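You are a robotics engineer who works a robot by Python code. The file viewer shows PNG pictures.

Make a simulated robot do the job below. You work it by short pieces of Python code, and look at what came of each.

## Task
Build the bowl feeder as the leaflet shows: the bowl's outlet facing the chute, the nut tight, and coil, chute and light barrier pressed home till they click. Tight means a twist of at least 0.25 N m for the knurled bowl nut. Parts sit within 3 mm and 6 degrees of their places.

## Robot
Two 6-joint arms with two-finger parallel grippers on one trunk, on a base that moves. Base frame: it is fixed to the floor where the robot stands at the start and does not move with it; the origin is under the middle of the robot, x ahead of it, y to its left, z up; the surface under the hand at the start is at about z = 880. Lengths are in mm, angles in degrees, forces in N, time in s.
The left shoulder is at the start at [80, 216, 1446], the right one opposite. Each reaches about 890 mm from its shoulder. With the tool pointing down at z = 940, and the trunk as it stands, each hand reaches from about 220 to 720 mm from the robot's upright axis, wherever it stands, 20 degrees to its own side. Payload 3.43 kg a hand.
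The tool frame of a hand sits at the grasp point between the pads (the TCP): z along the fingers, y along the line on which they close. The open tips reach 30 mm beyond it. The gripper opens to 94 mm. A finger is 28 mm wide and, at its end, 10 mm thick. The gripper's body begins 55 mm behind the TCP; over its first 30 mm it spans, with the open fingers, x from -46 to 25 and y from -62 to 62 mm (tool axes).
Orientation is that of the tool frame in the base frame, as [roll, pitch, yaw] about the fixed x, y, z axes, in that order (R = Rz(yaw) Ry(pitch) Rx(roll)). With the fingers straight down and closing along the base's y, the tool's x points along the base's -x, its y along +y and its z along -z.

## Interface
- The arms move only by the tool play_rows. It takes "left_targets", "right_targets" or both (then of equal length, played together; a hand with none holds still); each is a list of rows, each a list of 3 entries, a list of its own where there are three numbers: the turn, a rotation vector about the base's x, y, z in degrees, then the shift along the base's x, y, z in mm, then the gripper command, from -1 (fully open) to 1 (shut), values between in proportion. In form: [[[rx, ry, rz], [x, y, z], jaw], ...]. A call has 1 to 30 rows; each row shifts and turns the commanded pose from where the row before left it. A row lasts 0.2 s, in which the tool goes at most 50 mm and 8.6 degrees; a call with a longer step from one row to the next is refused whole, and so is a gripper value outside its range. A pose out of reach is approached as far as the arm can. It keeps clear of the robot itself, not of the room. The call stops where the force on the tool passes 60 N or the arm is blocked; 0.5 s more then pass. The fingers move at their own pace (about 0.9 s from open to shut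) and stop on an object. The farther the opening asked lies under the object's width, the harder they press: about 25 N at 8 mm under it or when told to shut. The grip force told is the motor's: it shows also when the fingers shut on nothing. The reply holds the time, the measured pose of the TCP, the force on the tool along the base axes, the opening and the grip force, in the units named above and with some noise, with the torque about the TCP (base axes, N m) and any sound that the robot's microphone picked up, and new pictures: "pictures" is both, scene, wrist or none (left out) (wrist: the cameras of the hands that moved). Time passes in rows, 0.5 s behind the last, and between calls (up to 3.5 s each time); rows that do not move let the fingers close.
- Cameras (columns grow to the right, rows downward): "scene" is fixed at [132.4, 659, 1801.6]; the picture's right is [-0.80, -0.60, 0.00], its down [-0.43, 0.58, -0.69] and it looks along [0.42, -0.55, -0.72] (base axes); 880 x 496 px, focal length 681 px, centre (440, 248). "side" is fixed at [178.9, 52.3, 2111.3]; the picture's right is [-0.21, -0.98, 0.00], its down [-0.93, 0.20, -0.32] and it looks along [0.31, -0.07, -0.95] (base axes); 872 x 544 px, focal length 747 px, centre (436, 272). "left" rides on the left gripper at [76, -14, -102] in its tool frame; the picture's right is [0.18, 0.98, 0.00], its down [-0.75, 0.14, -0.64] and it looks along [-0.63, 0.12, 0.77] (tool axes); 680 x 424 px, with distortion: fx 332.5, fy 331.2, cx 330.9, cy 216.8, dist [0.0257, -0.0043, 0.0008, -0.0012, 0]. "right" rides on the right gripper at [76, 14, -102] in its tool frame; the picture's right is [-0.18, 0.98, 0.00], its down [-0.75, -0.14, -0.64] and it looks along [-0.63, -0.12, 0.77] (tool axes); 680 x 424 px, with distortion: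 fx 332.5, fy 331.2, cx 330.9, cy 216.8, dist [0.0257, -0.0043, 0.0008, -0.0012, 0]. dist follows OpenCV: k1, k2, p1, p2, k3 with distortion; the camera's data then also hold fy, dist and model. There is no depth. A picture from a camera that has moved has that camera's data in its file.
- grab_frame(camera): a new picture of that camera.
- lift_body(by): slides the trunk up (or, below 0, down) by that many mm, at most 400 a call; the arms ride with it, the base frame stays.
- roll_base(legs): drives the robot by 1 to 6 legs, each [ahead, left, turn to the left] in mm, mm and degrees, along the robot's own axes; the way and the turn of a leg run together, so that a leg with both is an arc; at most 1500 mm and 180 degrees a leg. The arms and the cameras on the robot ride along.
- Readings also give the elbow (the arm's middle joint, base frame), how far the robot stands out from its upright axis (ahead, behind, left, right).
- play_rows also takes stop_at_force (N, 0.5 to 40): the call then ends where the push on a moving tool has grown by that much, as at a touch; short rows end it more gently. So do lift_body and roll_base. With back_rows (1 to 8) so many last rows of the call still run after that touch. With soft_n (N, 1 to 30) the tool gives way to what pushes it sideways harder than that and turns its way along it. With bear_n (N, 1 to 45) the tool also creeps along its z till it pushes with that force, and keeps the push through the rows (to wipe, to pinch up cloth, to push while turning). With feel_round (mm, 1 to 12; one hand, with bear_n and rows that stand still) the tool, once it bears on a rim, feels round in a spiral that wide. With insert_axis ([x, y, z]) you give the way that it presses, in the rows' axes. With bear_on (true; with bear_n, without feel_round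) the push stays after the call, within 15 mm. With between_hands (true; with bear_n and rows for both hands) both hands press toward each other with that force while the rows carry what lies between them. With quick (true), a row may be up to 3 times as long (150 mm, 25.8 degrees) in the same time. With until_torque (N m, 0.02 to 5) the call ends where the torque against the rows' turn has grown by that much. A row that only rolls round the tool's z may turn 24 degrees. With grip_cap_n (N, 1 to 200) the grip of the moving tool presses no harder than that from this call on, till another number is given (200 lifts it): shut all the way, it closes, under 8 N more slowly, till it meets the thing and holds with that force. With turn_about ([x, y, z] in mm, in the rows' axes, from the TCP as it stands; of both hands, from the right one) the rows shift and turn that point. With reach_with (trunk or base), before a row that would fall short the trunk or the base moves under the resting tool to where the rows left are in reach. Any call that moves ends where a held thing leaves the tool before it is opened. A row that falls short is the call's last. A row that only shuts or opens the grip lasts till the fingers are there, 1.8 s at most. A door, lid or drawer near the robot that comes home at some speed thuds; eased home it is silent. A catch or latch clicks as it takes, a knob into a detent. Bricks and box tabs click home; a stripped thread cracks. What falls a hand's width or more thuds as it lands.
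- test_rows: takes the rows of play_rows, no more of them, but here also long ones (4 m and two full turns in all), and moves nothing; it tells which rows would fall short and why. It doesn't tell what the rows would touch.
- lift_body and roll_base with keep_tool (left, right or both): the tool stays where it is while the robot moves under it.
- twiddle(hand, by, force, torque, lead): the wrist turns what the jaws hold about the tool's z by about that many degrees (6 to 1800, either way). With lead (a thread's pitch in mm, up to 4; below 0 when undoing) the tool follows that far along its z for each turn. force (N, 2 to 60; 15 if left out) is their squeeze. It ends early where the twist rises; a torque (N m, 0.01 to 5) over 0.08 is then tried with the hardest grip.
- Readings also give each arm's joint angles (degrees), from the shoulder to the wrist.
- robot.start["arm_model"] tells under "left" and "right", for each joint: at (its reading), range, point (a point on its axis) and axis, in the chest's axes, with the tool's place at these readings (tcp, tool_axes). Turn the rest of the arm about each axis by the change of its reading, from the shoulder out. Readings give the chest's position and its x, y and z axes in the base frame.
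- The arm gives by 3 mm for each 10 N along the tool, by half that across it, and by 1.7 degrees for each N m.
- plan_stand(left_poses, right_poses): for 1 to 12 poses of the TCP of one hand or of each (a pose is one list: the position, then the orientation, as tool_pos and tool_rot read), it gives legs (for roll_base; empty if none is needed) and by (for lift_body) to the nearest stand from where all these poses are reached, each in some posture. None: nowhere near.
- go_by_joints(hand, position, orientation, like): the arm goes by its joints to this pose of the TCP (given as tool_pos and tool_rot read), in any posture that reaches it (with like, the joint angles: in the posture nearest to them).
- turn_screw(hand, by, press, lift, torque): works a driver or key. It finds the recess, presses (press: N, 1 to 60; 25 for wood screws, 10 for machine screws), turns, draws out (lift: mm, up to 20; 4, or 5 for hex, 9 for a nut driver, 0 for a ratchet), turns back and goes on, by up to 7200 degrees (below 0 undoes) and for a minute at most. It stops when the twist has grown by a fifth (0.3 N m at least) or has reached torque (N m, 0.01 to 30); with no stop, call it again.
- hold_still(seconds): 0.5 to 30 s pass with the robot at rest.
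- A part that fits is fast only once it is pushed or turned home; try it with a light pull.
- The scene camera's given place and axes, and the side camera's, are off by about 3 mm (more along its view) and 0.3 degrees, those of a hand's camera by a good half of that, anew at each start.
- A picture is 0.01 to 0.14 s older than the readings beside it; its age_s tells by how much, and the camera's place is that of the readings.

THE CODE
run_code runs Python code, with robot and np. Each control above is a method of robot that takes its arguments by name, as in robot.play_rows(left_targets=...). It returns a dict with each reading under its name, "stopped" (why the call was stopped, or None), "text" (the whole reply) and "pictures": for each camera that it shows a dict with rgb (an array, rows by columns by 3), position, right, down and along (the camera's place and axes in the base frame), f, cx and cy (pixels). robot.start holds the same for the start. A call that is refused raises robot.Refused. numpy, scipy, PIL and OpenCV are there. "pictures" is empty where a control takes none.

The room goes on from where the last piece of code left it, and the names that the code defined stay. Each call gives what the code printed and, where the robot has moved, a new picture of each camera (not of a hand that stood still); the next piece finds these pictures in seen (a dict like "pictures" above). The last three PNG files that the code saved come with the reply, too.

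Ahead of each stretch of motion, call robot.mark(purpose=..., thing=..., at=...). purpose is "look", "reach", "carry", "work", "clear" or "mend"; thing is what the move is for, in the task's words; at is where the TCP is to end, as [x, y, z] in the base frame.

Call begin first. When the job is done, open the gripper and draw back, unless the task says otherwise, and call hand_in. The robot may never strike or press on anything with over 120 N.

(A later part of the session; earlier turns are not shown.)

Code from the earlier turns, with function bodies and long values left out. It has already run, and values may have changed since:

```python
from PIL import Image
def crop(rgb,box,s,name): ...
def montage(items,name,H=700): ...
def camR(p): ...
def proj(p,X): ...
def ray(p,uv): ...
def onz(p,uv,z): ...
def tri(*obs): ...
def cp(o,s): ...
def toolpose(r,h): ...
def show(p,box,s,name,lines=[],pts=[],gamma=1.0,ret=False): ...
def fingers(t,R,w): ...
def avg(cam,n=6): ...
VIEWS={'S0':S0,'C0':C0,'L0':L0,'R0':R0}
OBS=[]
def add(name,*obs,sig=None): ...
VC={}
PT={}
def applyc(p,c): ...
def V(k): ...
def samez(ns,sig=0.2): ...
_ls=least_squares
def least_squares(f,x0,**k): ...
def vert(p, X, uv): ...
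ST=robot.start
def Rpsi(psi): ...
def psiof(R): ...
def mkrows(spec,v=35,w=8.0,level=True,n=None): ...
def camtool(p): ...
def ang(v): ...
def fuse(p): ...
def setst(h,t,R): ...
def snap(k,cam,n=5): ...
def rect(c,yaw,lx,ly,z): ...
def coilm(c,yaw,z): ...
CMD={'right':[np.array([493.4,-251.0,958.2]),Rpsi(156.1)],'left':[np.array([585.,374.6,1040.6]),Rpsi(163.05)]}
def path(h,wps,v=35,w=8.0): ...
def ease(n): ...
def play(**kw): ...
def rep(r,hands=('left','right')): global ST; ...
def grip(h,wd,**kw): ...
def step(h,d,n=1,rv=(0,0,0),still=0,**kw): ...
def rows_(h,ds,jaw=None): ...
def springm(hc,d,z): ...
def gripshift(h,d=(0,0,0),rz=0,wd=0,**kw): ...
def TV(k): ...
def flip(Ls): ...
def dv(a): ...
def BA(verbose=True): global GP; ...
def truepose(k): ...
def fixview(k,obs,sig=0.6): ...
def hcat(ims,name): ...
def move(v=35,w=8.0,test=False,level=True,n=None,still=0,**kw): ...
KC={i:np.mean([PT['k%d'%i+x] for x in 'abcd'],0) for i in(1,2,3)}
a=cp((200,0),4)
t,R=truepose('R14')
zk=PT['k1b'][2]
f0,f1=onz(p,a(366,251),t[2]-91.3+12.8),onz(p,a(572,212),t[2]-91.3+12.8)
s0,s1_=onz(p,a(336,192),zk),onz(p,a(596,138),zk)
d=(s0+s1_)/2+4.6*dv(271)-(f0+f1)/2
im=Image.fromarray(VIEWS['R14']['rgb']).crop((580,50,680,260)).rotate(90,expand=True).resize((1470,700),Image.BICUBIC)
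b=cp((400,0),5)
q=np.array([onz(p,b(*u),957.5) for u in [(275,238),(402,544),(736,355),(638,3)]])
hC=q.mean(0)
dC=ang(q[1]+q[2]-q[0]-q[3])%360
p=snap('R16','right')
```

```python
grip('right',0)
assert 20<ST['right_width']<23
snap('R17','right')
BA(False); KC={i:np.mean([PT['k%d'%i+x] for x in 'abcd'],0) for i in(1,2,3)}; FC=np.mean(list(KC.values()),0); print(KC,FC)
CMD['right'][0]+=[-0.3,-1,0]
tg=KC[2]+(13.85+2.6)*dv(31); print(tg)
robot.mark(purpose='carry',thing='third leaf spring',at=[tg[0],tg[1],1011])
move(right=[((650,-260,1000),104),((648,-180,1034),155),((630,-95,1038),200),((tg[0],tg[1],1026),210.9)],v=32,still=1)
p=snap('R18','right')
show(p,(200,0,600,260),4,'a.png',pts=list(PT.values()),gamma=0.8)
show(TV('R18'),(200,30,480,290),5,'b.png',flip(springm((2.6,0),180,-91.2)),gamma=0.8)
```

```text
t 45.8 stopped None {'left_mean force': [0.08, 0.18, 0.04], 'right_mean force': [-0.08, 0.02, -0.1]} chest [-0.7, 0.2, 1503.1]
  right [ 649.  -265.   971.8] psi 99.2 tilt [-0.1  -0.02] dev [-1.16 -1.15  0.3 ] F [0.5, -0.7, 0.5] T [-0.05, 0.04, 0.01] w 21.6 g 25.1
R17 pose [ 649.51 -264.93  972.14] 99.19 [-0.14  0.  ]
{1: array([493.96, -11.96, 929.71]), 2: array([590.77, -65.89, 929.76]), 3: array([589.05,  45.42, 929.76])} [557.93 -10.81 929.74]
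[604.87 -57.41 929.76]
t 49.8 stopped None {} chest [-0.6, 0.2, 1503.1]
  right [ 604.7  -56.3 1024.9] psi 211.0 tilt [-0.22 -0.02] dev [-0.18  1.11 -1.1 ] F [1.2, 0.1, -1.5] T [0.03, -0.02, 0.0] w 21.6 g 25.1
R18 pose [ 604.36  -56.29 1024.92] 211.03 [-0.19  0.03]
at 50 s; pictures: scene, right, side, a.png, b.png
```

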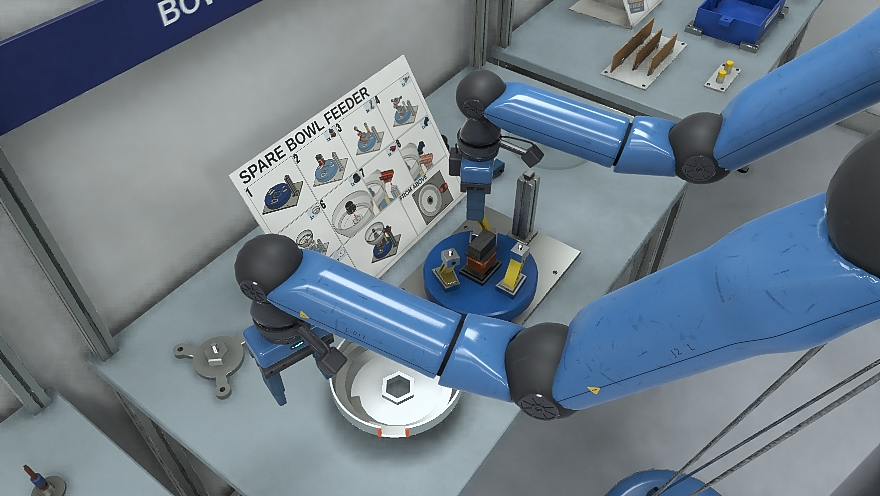

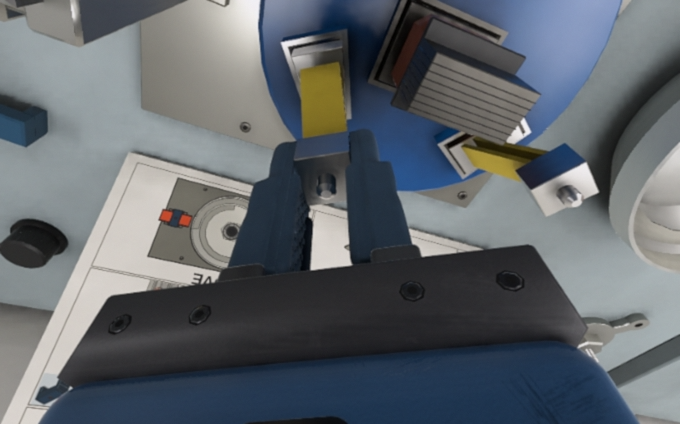

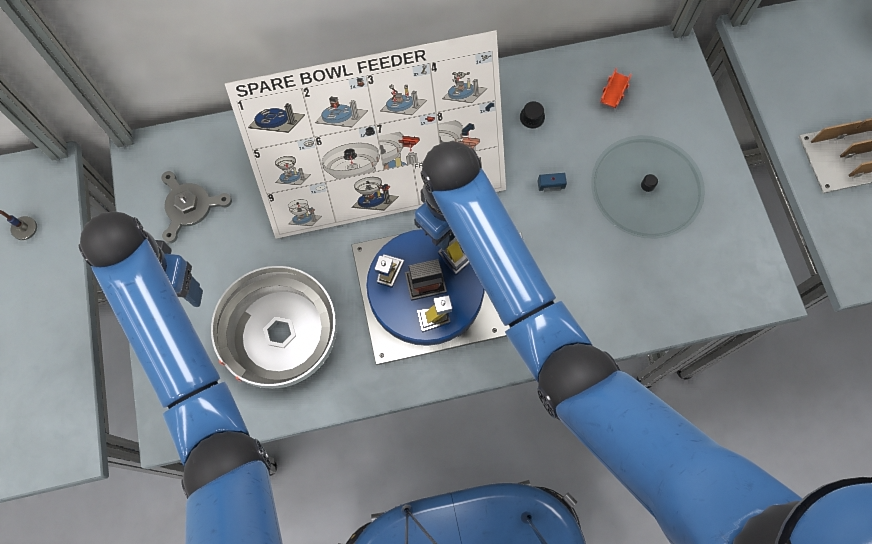

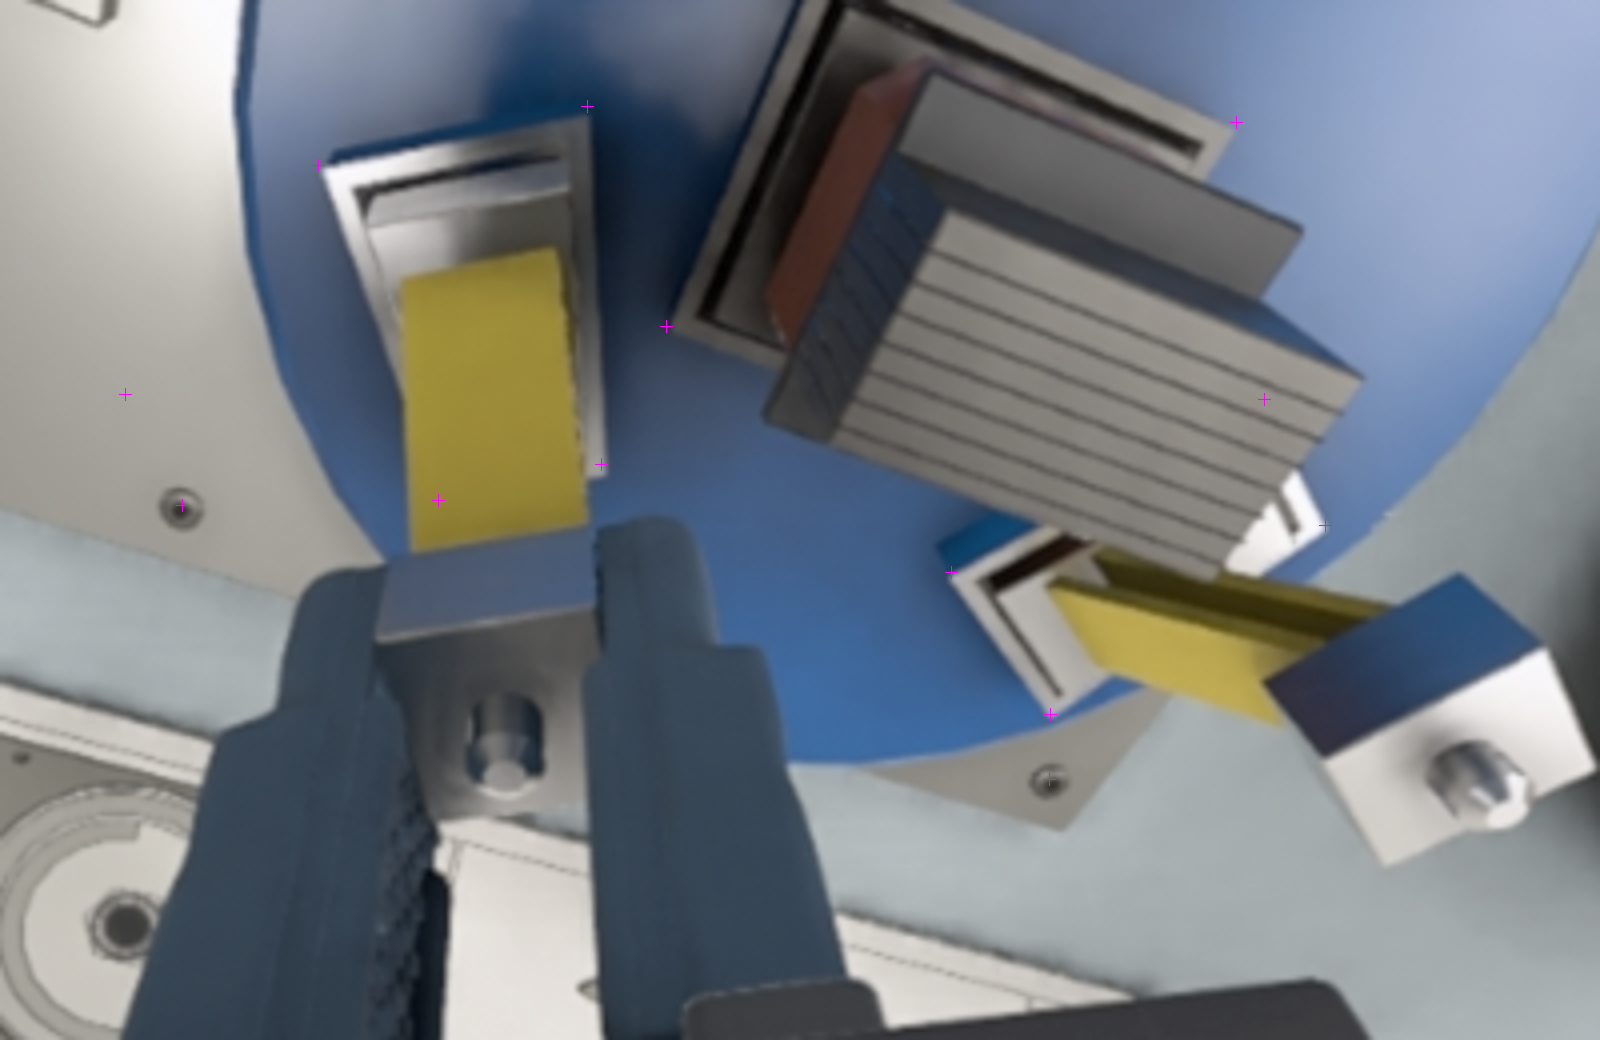

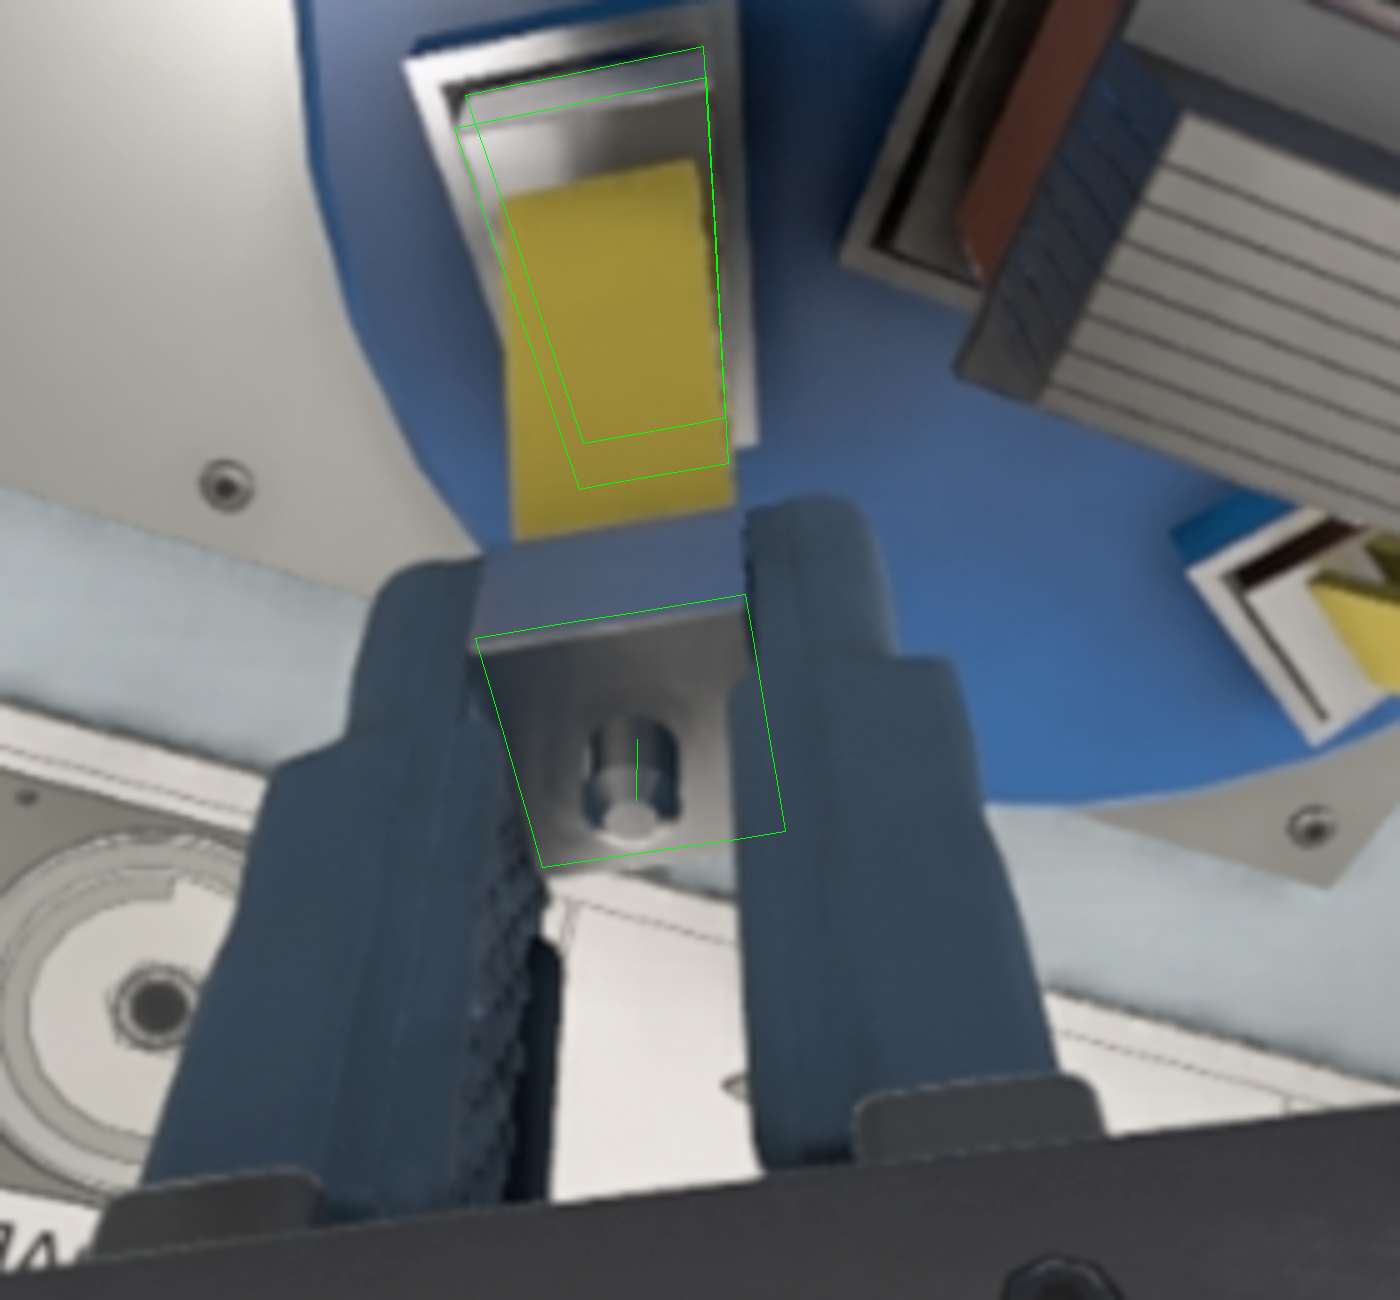

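```python
a=cp((200,0),4)
for n_,u in dict(k2a=(321,171),k2b=(591,115),k2c=(608,474),cs1=(668,333),cs3=(1238,127),k3a=(948,579),k3d=(1053,718),k3c=(1326,529),scr=(181,509),scr2=(1049,781)).items(): add(n_,('R18',a(*u)))
BA(); p=V('R18'); t,R=truepose('R18'); print(t,psiof(R),CMD['right'][0],VC['R18'])
zk=PT['k2b'][2]
f0,f1=onz(p,a(365,229),t[2]-91.3+12.8),onz(p,a(569,189),t[2]-91.3+12.8); s0,s1_=onz(p,a(321,171),zk),onz(p,a(591,115),zk)
d=(s0+s1_)/2+4.6*dv(31)-(f0+f1)/2; print(d,np.linalg.norm(f1-f0),ang(f1-f0),ang(s1_-s0),zk)
im=Image.fromarray(VIEWS['R18']['rgb']).crop((135,165,265,285)).rotate(180).resize((1300,1200),Image.BICUBIC); im.save('b.png')
hcat([show(p,(0,205,85,280),9,'',gamma=0.5,ret=True),show(V('R16'),(600,65,680,175),7,'',gamma=0.5,ret=True)],'c.png')
```

```text
{'side': array([ 0.82, -0.14, -1.05,  0.  , -0.02, -0.08]), 'scene': array([-0.65,  2.04,  1.8 , -0.14, -0.29, -0.02]), 'left': array([-0.77, -1.45, -2.27, -0.  , -0.01,  0.05]), 'right': array([ 1.96, -1.31, -1.17, -0.02, -0.14, -0.12])} cost 77.29364365256586
  res k2c L1 [1.38 1.43]
[ 603.85  -56.67 1024.75] 211.020858990291 [ 604.88  -57.41 1026.  ] [-0.19 -0.55 -0.26  0.01  0.01  0.02]
[  0.81  -0.89 -16.13] 26.018907091334423 120.66611402350489 120.9261427144737 930.1209503531823
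at 50 s; pictures: b.png, c.png
```

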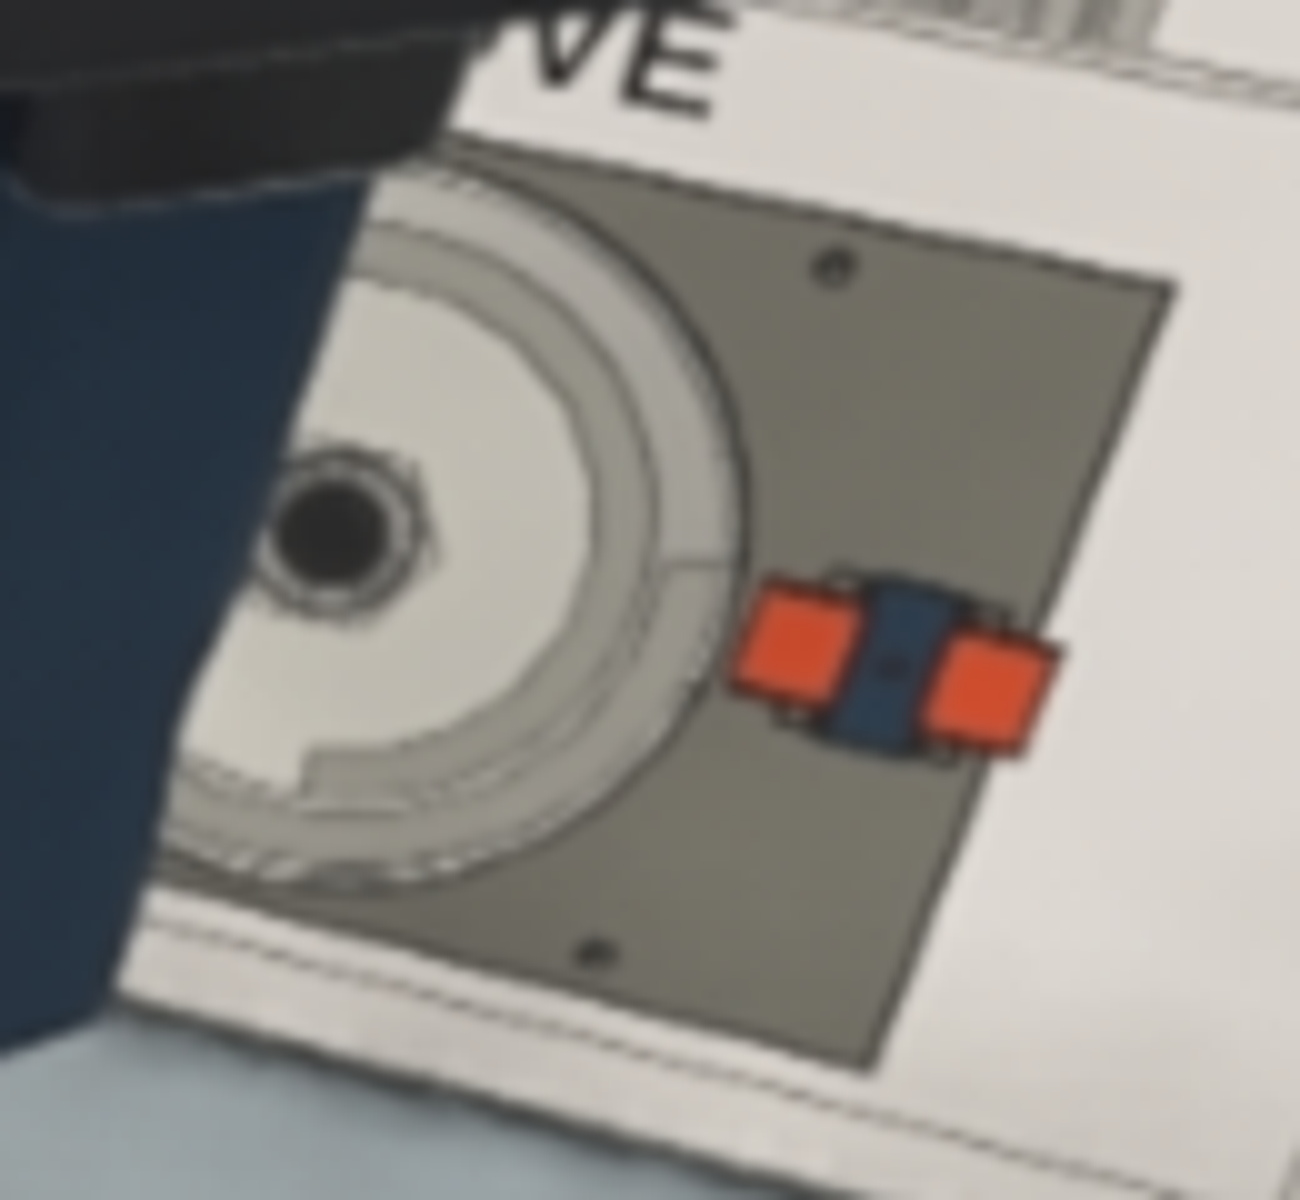

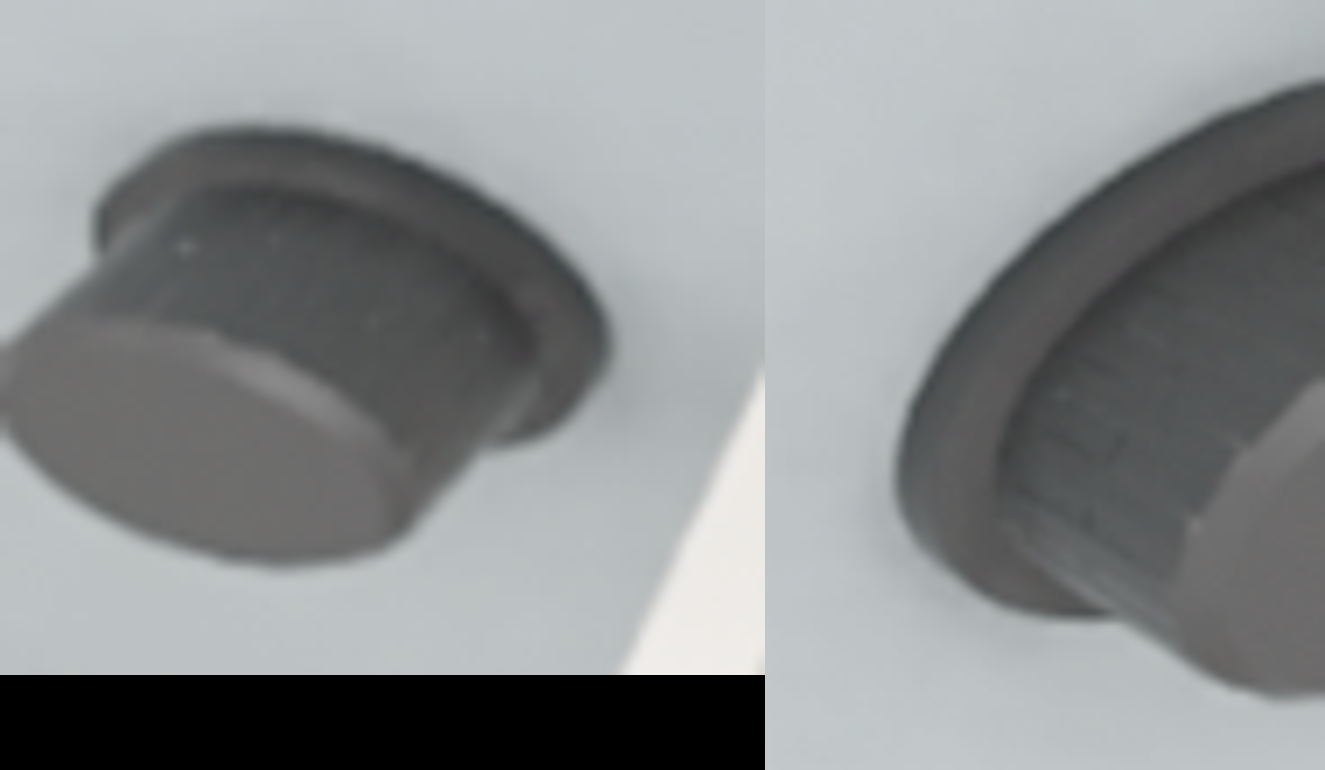

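```python
OBS[:]=[o for o in OBS if (o[0],o[1])!=('k2c','L1')]
c0=CMD['right'][0].copy()
r=rep(play(**rows_('right',[(0.45,-0.6,-1.5,0.1)]+[(0,0,-2.5)]*8),stop_at_force=10),['right'])
p=snap('R19','right')
KC={i:np.mean([PT['k%d'%i+x] for x in 'abcd'],0) for i in(1,2,3)}; FC=np.mean(list(KC.values()),0)
show(p,(200,0,600,260),4,'a.png',springm(KC[2]+13.85*dv(31),31,920)[1:]+springm(KC[3]+13.85*dv(151),151,920)[1:],pts=list(PT.values()),gamma=0.8)
```

```text
t 52.2 stopped stopped in row 9 (right hand): the force on the tool changed by as much as was asked; the commanded pose now lies on the row's line, as far along as the tool got {'stopped in row 9 (right hand)': "the force on the tool changed by as much as was asked; the commanded pose now lies on the row's line, as far along as the tool got"} chest [-1.3, 0.2, 1503.0]
  right [ 605.6  -57.1 1010.8] psi 211.0 tilt [-0.09 -0.05] dev [0. 0. 0.] F [0.1, -0.6, 0.4] T [-0.04, -0.01, 0.03] w 21.6 g 25.2
R19 pose [ 604.56  -56.88 1010.5 ] 211.03 [-0.12 -0.03]
at 52 s; pictures: scene, right, side, a.png
```

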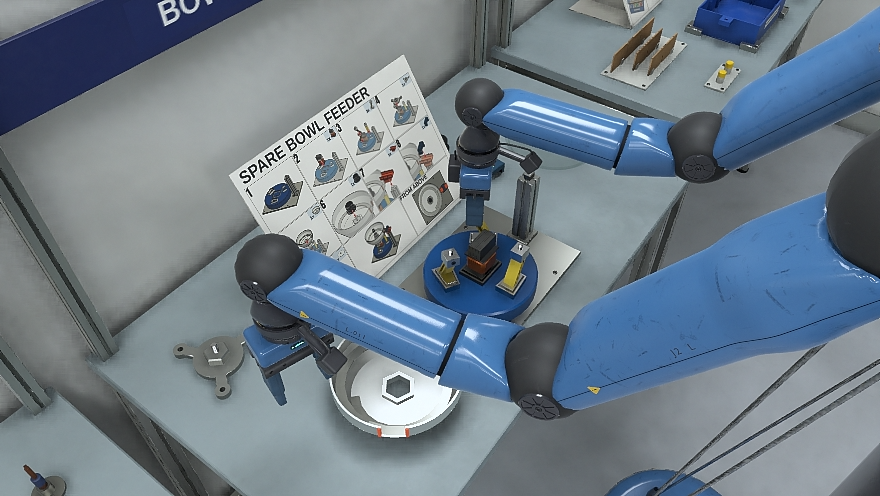

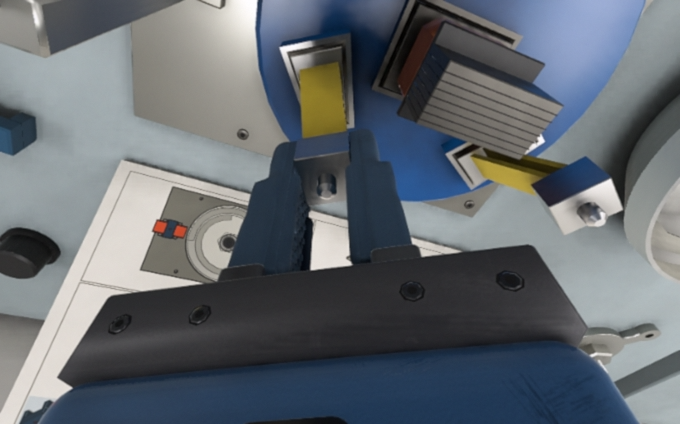

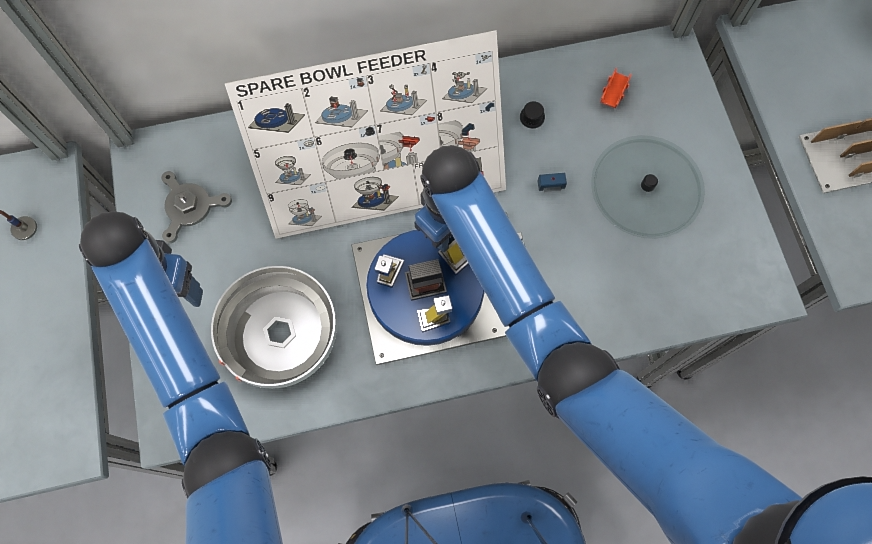

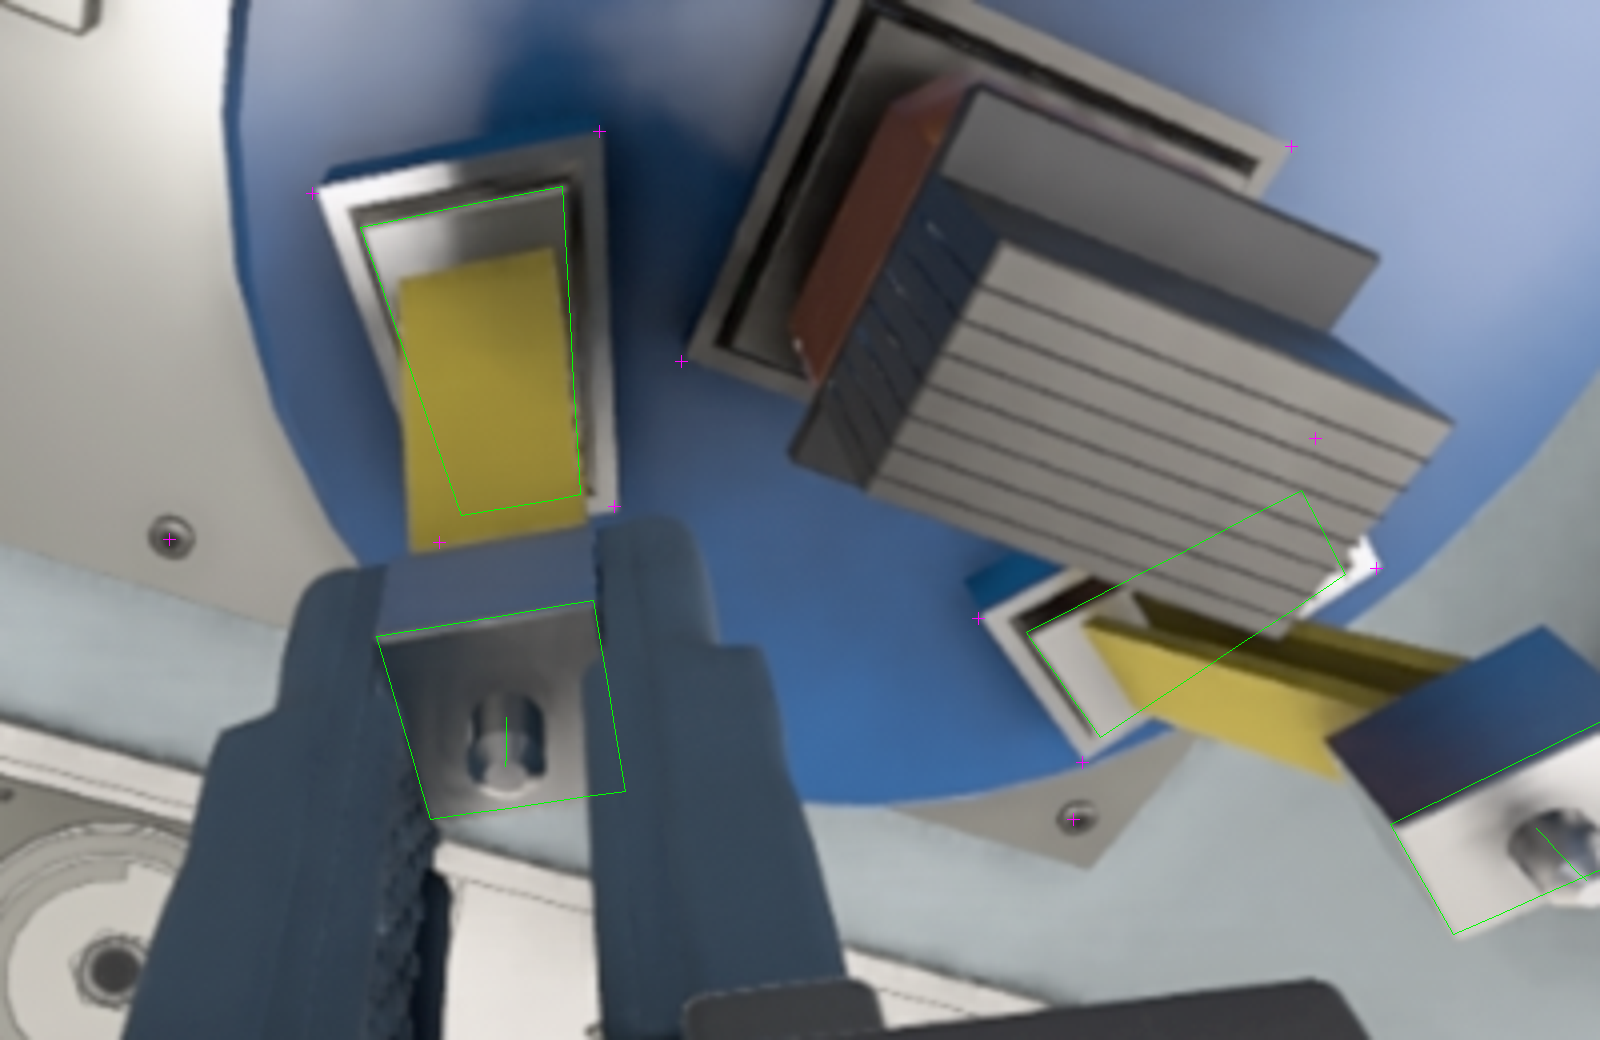

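```python
S,C=V('S0'),V('C0'); a=cp((215,20),5); b=cp((220,45),5); c=cp((410,140),7)
print('leaflet TL',tri((S,a(48,318)),(C,b(42,652))),'TR',tri((S,a(1408,48)),(C,b(916,44))),'BL',tri((S,a(305,1095)),(C,b(522,1422))),'BR',tri((S,a(1455,848)),(V('C2'),c(401,375))))
print('table edge',onz(S,(143,468),880),onz(S,(806,316),880),onz(S,(693,35),880))
p=V('R14')
for z in (200,300,400): print(z,onz(p,(97,50),z),onz(p,(163,105),z),onz(p,(175,126),z))
print([onz(p,(0,108),z) for z in (500,700,880)],[onz(p,(0,212),z) for z in (500,700,880)])
def circ(c,r,z,n=48): return [np.array([c[0]+r*np.cos(t),c[1]+r*np.sin(t),z]) for t in np.linspace(0,2*np.pi,n+1)]
def fitcirc(obs,x0,fixz=None):
    def f(x):
        z=x[3] if fixz is None else fixz
        return [np.linalg.norm(onz(p,u,z)[:2]-x[:2])-x[2] for p,u in obs]+[0.001*(x[3]-x0[3])]
    s=_ls(f,np.array(x0,float)); return s.x,np.sqrt(2*s.cost/len(obs))
n1=cp((0,205),9); n2=cp((600-765/7,65),7); n0=cp((510,92),780/45)
print('flange',fitcirc([(V('R18'),n1(*u)) for u in [(200,128),(280,124),(400,155),(500,203),(580,275)]]+[(V('R16'),n2(*u)) for u in [(1320,78),(1150,152),(1020,250),(930,360),(897,450)]]+[(S,n0(*u)) for u in [(175,450),(250,575),(400,630),(540,570)]],(849,-273,22,880),880))
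print('top',fitcirc([(V('R18'),n1(*u)) for u in [(20,450),(100,520),(200,560),(300,570),(390,548)]]+[(V('R16'),n2(*u)) for u in [(1190,650),(1270,698),(1168,600)]]+[(S,n0(*u)) for u in [(290,205),(420,158),(540,210),(590,320)]],(849,-273,17,910)))
s2=cp((200,255),6); c2=cp((320-140,305),6); l1=cp((395,0),5); lb=cp((400,0),4)
rim=[(S,s2(*u)) for u in [(67,430),(110,270),(250,128),(460,64),(640,105),(740,185),(90,575)]]+[(C,c2(*u)) for u in [(895,410),(950,240),(1100,108),(1310,60),(1520,118),(1650,235),(1704,400)]]+[(V('L1'),l1(*u)) for u in [(680,1218),(900,1160),(1100,1060),(1300,935),(1420,820),(74,830)]]
print('rim',fitcirc(rim,(533,246,96,935)))
bc=np.mean([PT['bh%d'%i] for i in range(6)],0); print(bc,[round(ang(PT['bh%d'%i]-bc),1) for i in range(6)],[round(np.linalg.norm(PT['bh%d'%i]-bc),1) for i in range(6)])
o1=tri((S,s2(122,635)),(C,c2(1193,742)))[0]; o2=tri((S,s2(222,735)),(C,c2(1364,744)))[0]; print(o1,o2,ang((o1+o2)/2-bc))
show(V('L2'),(0,0,300,210),5,'a.png',pts=list(PT.values()),gamma=1.6)
```

```text
leaflet TL (array([ 855.63,  232.5 , 1143.72]), array([0.21, 0.21])) TR (array([ 864.71, -187.5 , 1145.11]), array([0.01, 0.01])) BL (array([705.31, 229.82, 882.71]), array([1.02, 1.02])) BR (array([ 713.83, -189.79,  883.45]), array([0.16, 0.16]))
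table edge [359.36 492.12 880.  ] [ 379.94 -636.26  880.  ] [ 962.07 -625.15  880.  ]
200 [-110.75  -65.97  200.  ] [ -17.79 -223.88  200.  ] [ -14.19 -287.92  200.  ]
300 [-43.98 -53.15 300.  ] [  38.96 -194.02  300.  ] [  42.16 -251.16  300.  ]
400 [ 22.79 -40.32 400.  ] [  95.7  -164.16  400.  ] [  98.52 -214.39  400.  ]
[array([-150.57,  -91.15,  500.  ]), array([ 59.54, -45.2 , 700.  ]), array([248.63,  -3.84, 880.  ])] [array([-350.03, -314.68,  500.  ]), array([ -76.32, -197.45,  700.  ]), array([170.03, -91.94, 880.  ])]
flange (array([ 848.09, -273.49,   22.9 ,  880.  ]), np.float64(0.6291403745183366))
top (array([ 849.14, -274.05,   18.81,  905.22]), np.float64(0.5658416067732703))
rim (array([533.52, 245.79, 100.  , 942.49]), np.float64(0.9671648436874319))
[532.63 245.42 893.81] [np.float64(6.7), np.float64(-52.8), np.float64(-113.4), np.float64(-173.1), np.float64(126.7), np.float64(67.5)] [np.float64(21.2), np.float64(21.0), np.float64(20.9), np.float64(21.0), np.float64(20.9), np.float64(20.8)]
[490.36 336.04 941.34] [457.96 313.05 942.71] 126.46809536376095
at 52 s; pictures: a.png
```

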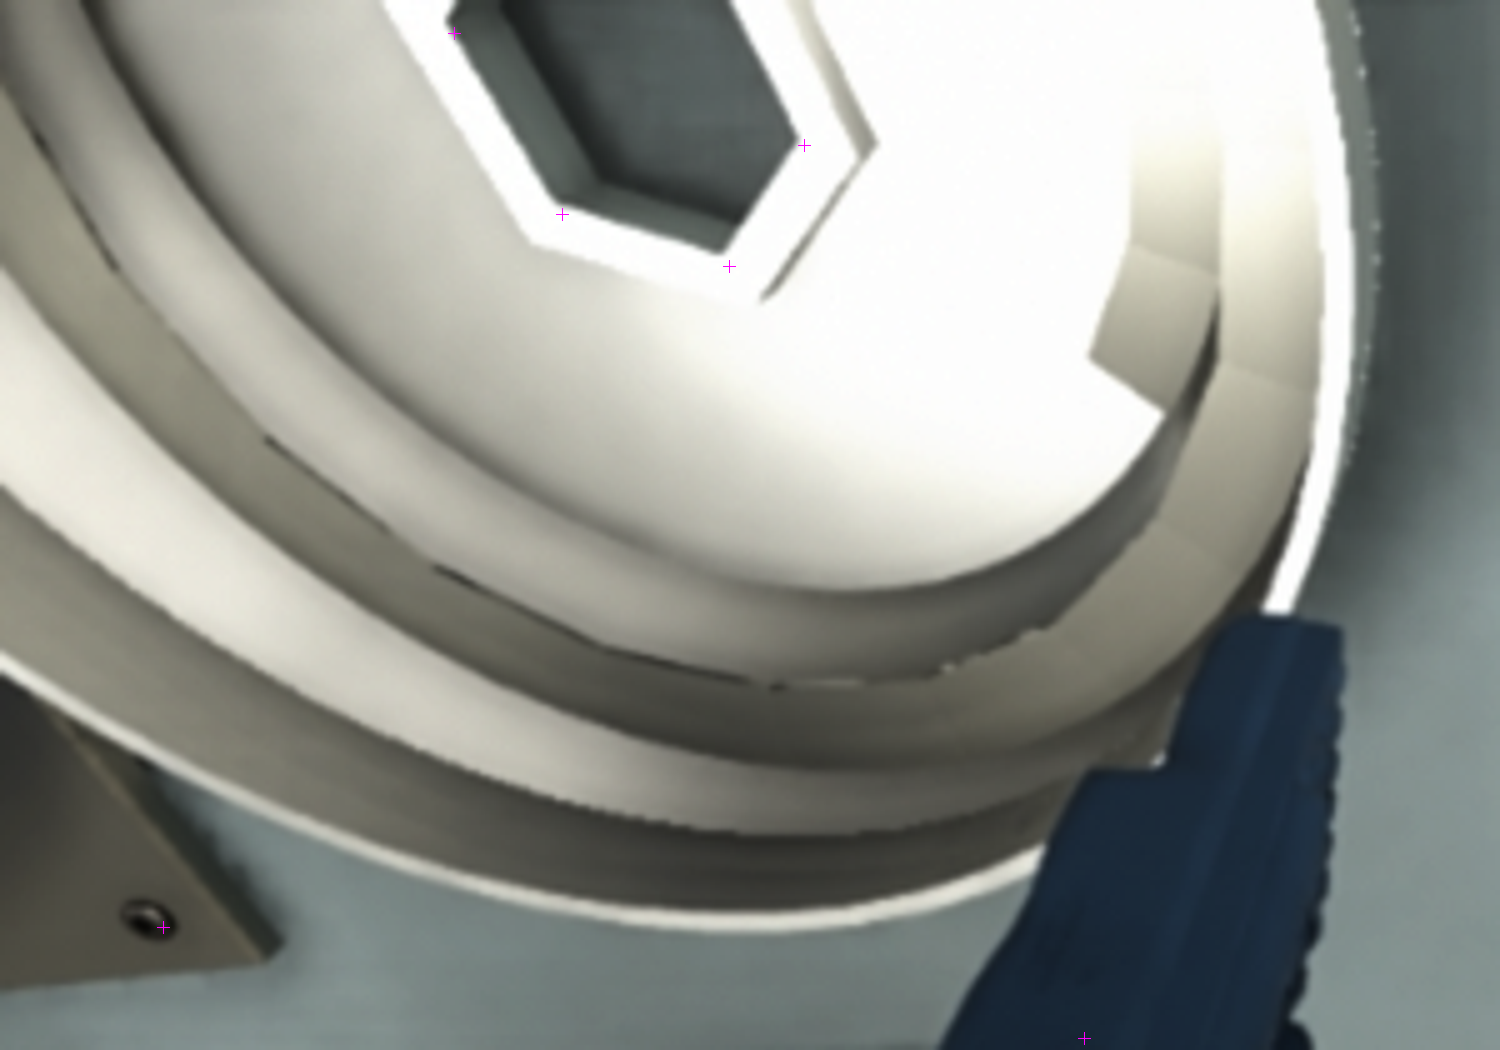

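```python
L=V('L0'); 
for u,v in [((712,455),(686,438)),((527,530),(503,512))]:
    X=onz(L,lb(*u),bc[2]); print(X,np.linalg.norm((X-bc)[:2]),vert(L,X,lb(*v)))
CMD['right']=[np.array([604.7,-57.5,1010.8]),Rpsi(211.0)]
robot.mark(purpose='clear',thing='third leaf spring',at=[620,-292,1050])
grip('right',38)
move(right=[((605,-58,1048),211,40),((622,-150,1074),228,52),((620,-292,1045),250,62)],v=35)
snap('S20','side'); snap('C20','scene'); snap('R20','right')
robot.mark(purpose='reach',thing='spider (bowl carrier) and bowl nut',at=[802,375,920])
r=rep(robot.roll_base(legs=[[230,0,0]])); print(r['robot x, y, heading'])
snap('L21','left'); snap('R21','right')
```

```text
[504.42 241.35 893.81] 28.504706217244365 (np.float64(886.45), np.float64(0.27))
[521.54 219.71 893.81] 28.000793757761667 (np.float64(885.8), np.float64(0.92))
t 53.0 stopped None {'left_mean force': [0.1, -0.26, -0.07], 'right_mean force': [-0.06, -0.06, 0.7]} chest [-1.0, 0.4, 1503.0]
  right [ 605.8  -57.  1010.3] psi 211.0 tilt [-0.14  0.03] dev [ 1.1  0.5 -0.5] F [-0.1, 0.2, -0.2] T [0.03, 0.0, 0.01] w 37.6 g 0.0
t 55.4 stopped None {} chest [-1.0, 0.5, 1503.1]
  right [ 620.3 -293.3 1043.8] psi 249.9 tilt [-0.03  0.22] dev [ 0.3 -1.3 -1.2] F [0.6, -0.3, -0.3] T [-0.02, 0.02, -0.01] w 61.7 g 0.1
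R20 pose [ 620.12 -293.45 1043.3 ] 249.93 [0.01 0.18]
t 58.6 stopped None {} chest [231.2, -0.7, 1502.8]
  left [ 818.9  371.4 1041.5] psi 162.9 tilt [-0.06 -0.19] dev [233.9  -3.2   0.9] F [-1.5, 0.0, 0.4] T [0.01, 0.01, -0.03] w 58.0 g 0.0
  right [ 848.7 -298.4 1044.2] psi 249.5 tilt [-0.06  0.13] dev [228.7  -6.4  -0.8] F [0.1, -0.4, -0.7] T [-0.02, 0.0, -0.01] w 61.7 g 0.0
[231.9, 1.3, -0.3]
L21 pose [ 818.62  370.37 1042.23] 162.89 [-0.02 -0.25]
R21 pose [ 848.87 -298.35 1044.36] 249.53 [-0.01  0.11]
at 59 s; pictures: scene, right, left, side
```

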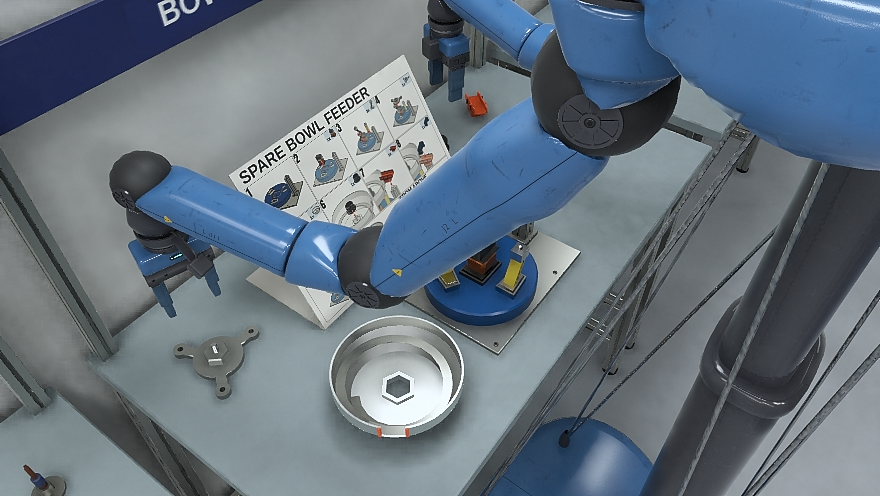

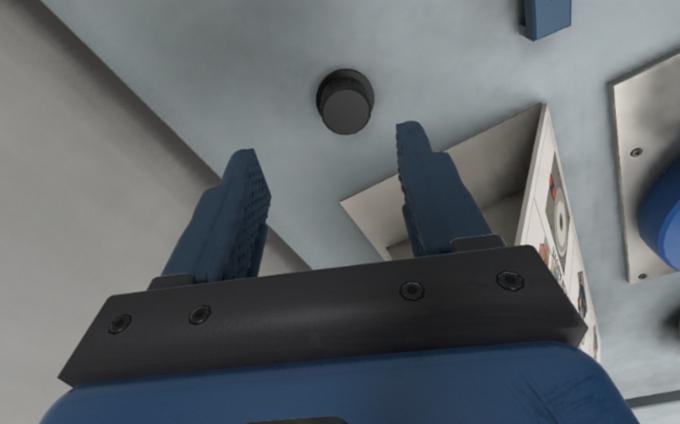

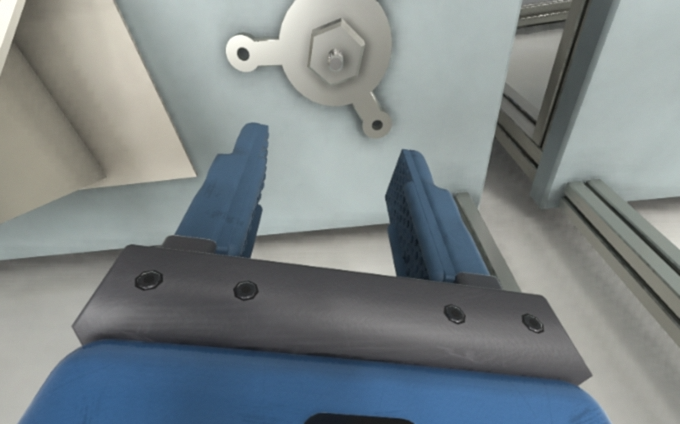

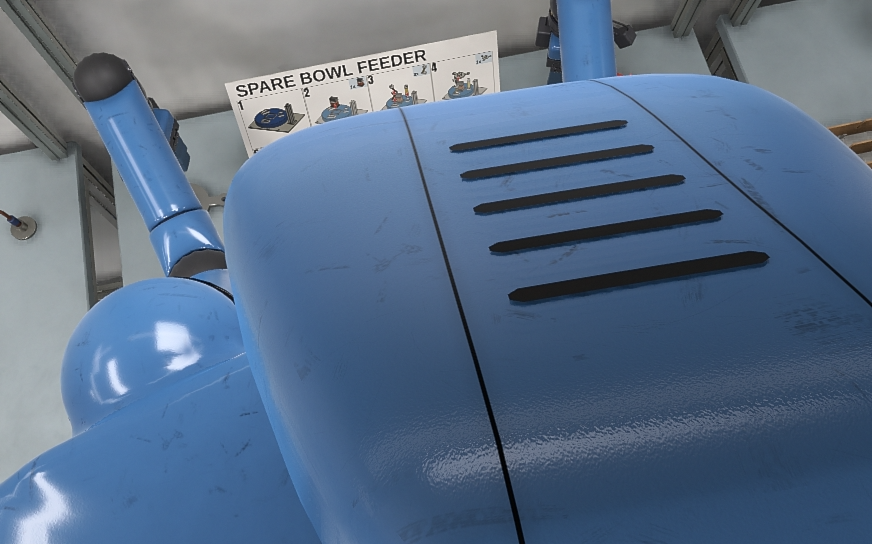

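```python
for h,k in (('left','L21'),('right','R21')): CMD[h]=[VIEWS[k]['tp'][0].copy(),Rpsi(psiof(VIEWS[k]['tp'][1]))]
show(V('L21'),(210,0,410,150),7,'a.png',pts=list(PT.values()))
show(V('R21'),(305,55,390,145),12,'b.png',[circ((848.6,-273.7),23,884),circ((848.6,-273.7),18,906)],gamma=0.6)
```

```text
at 59 s; pictures: a.png, b.png
```

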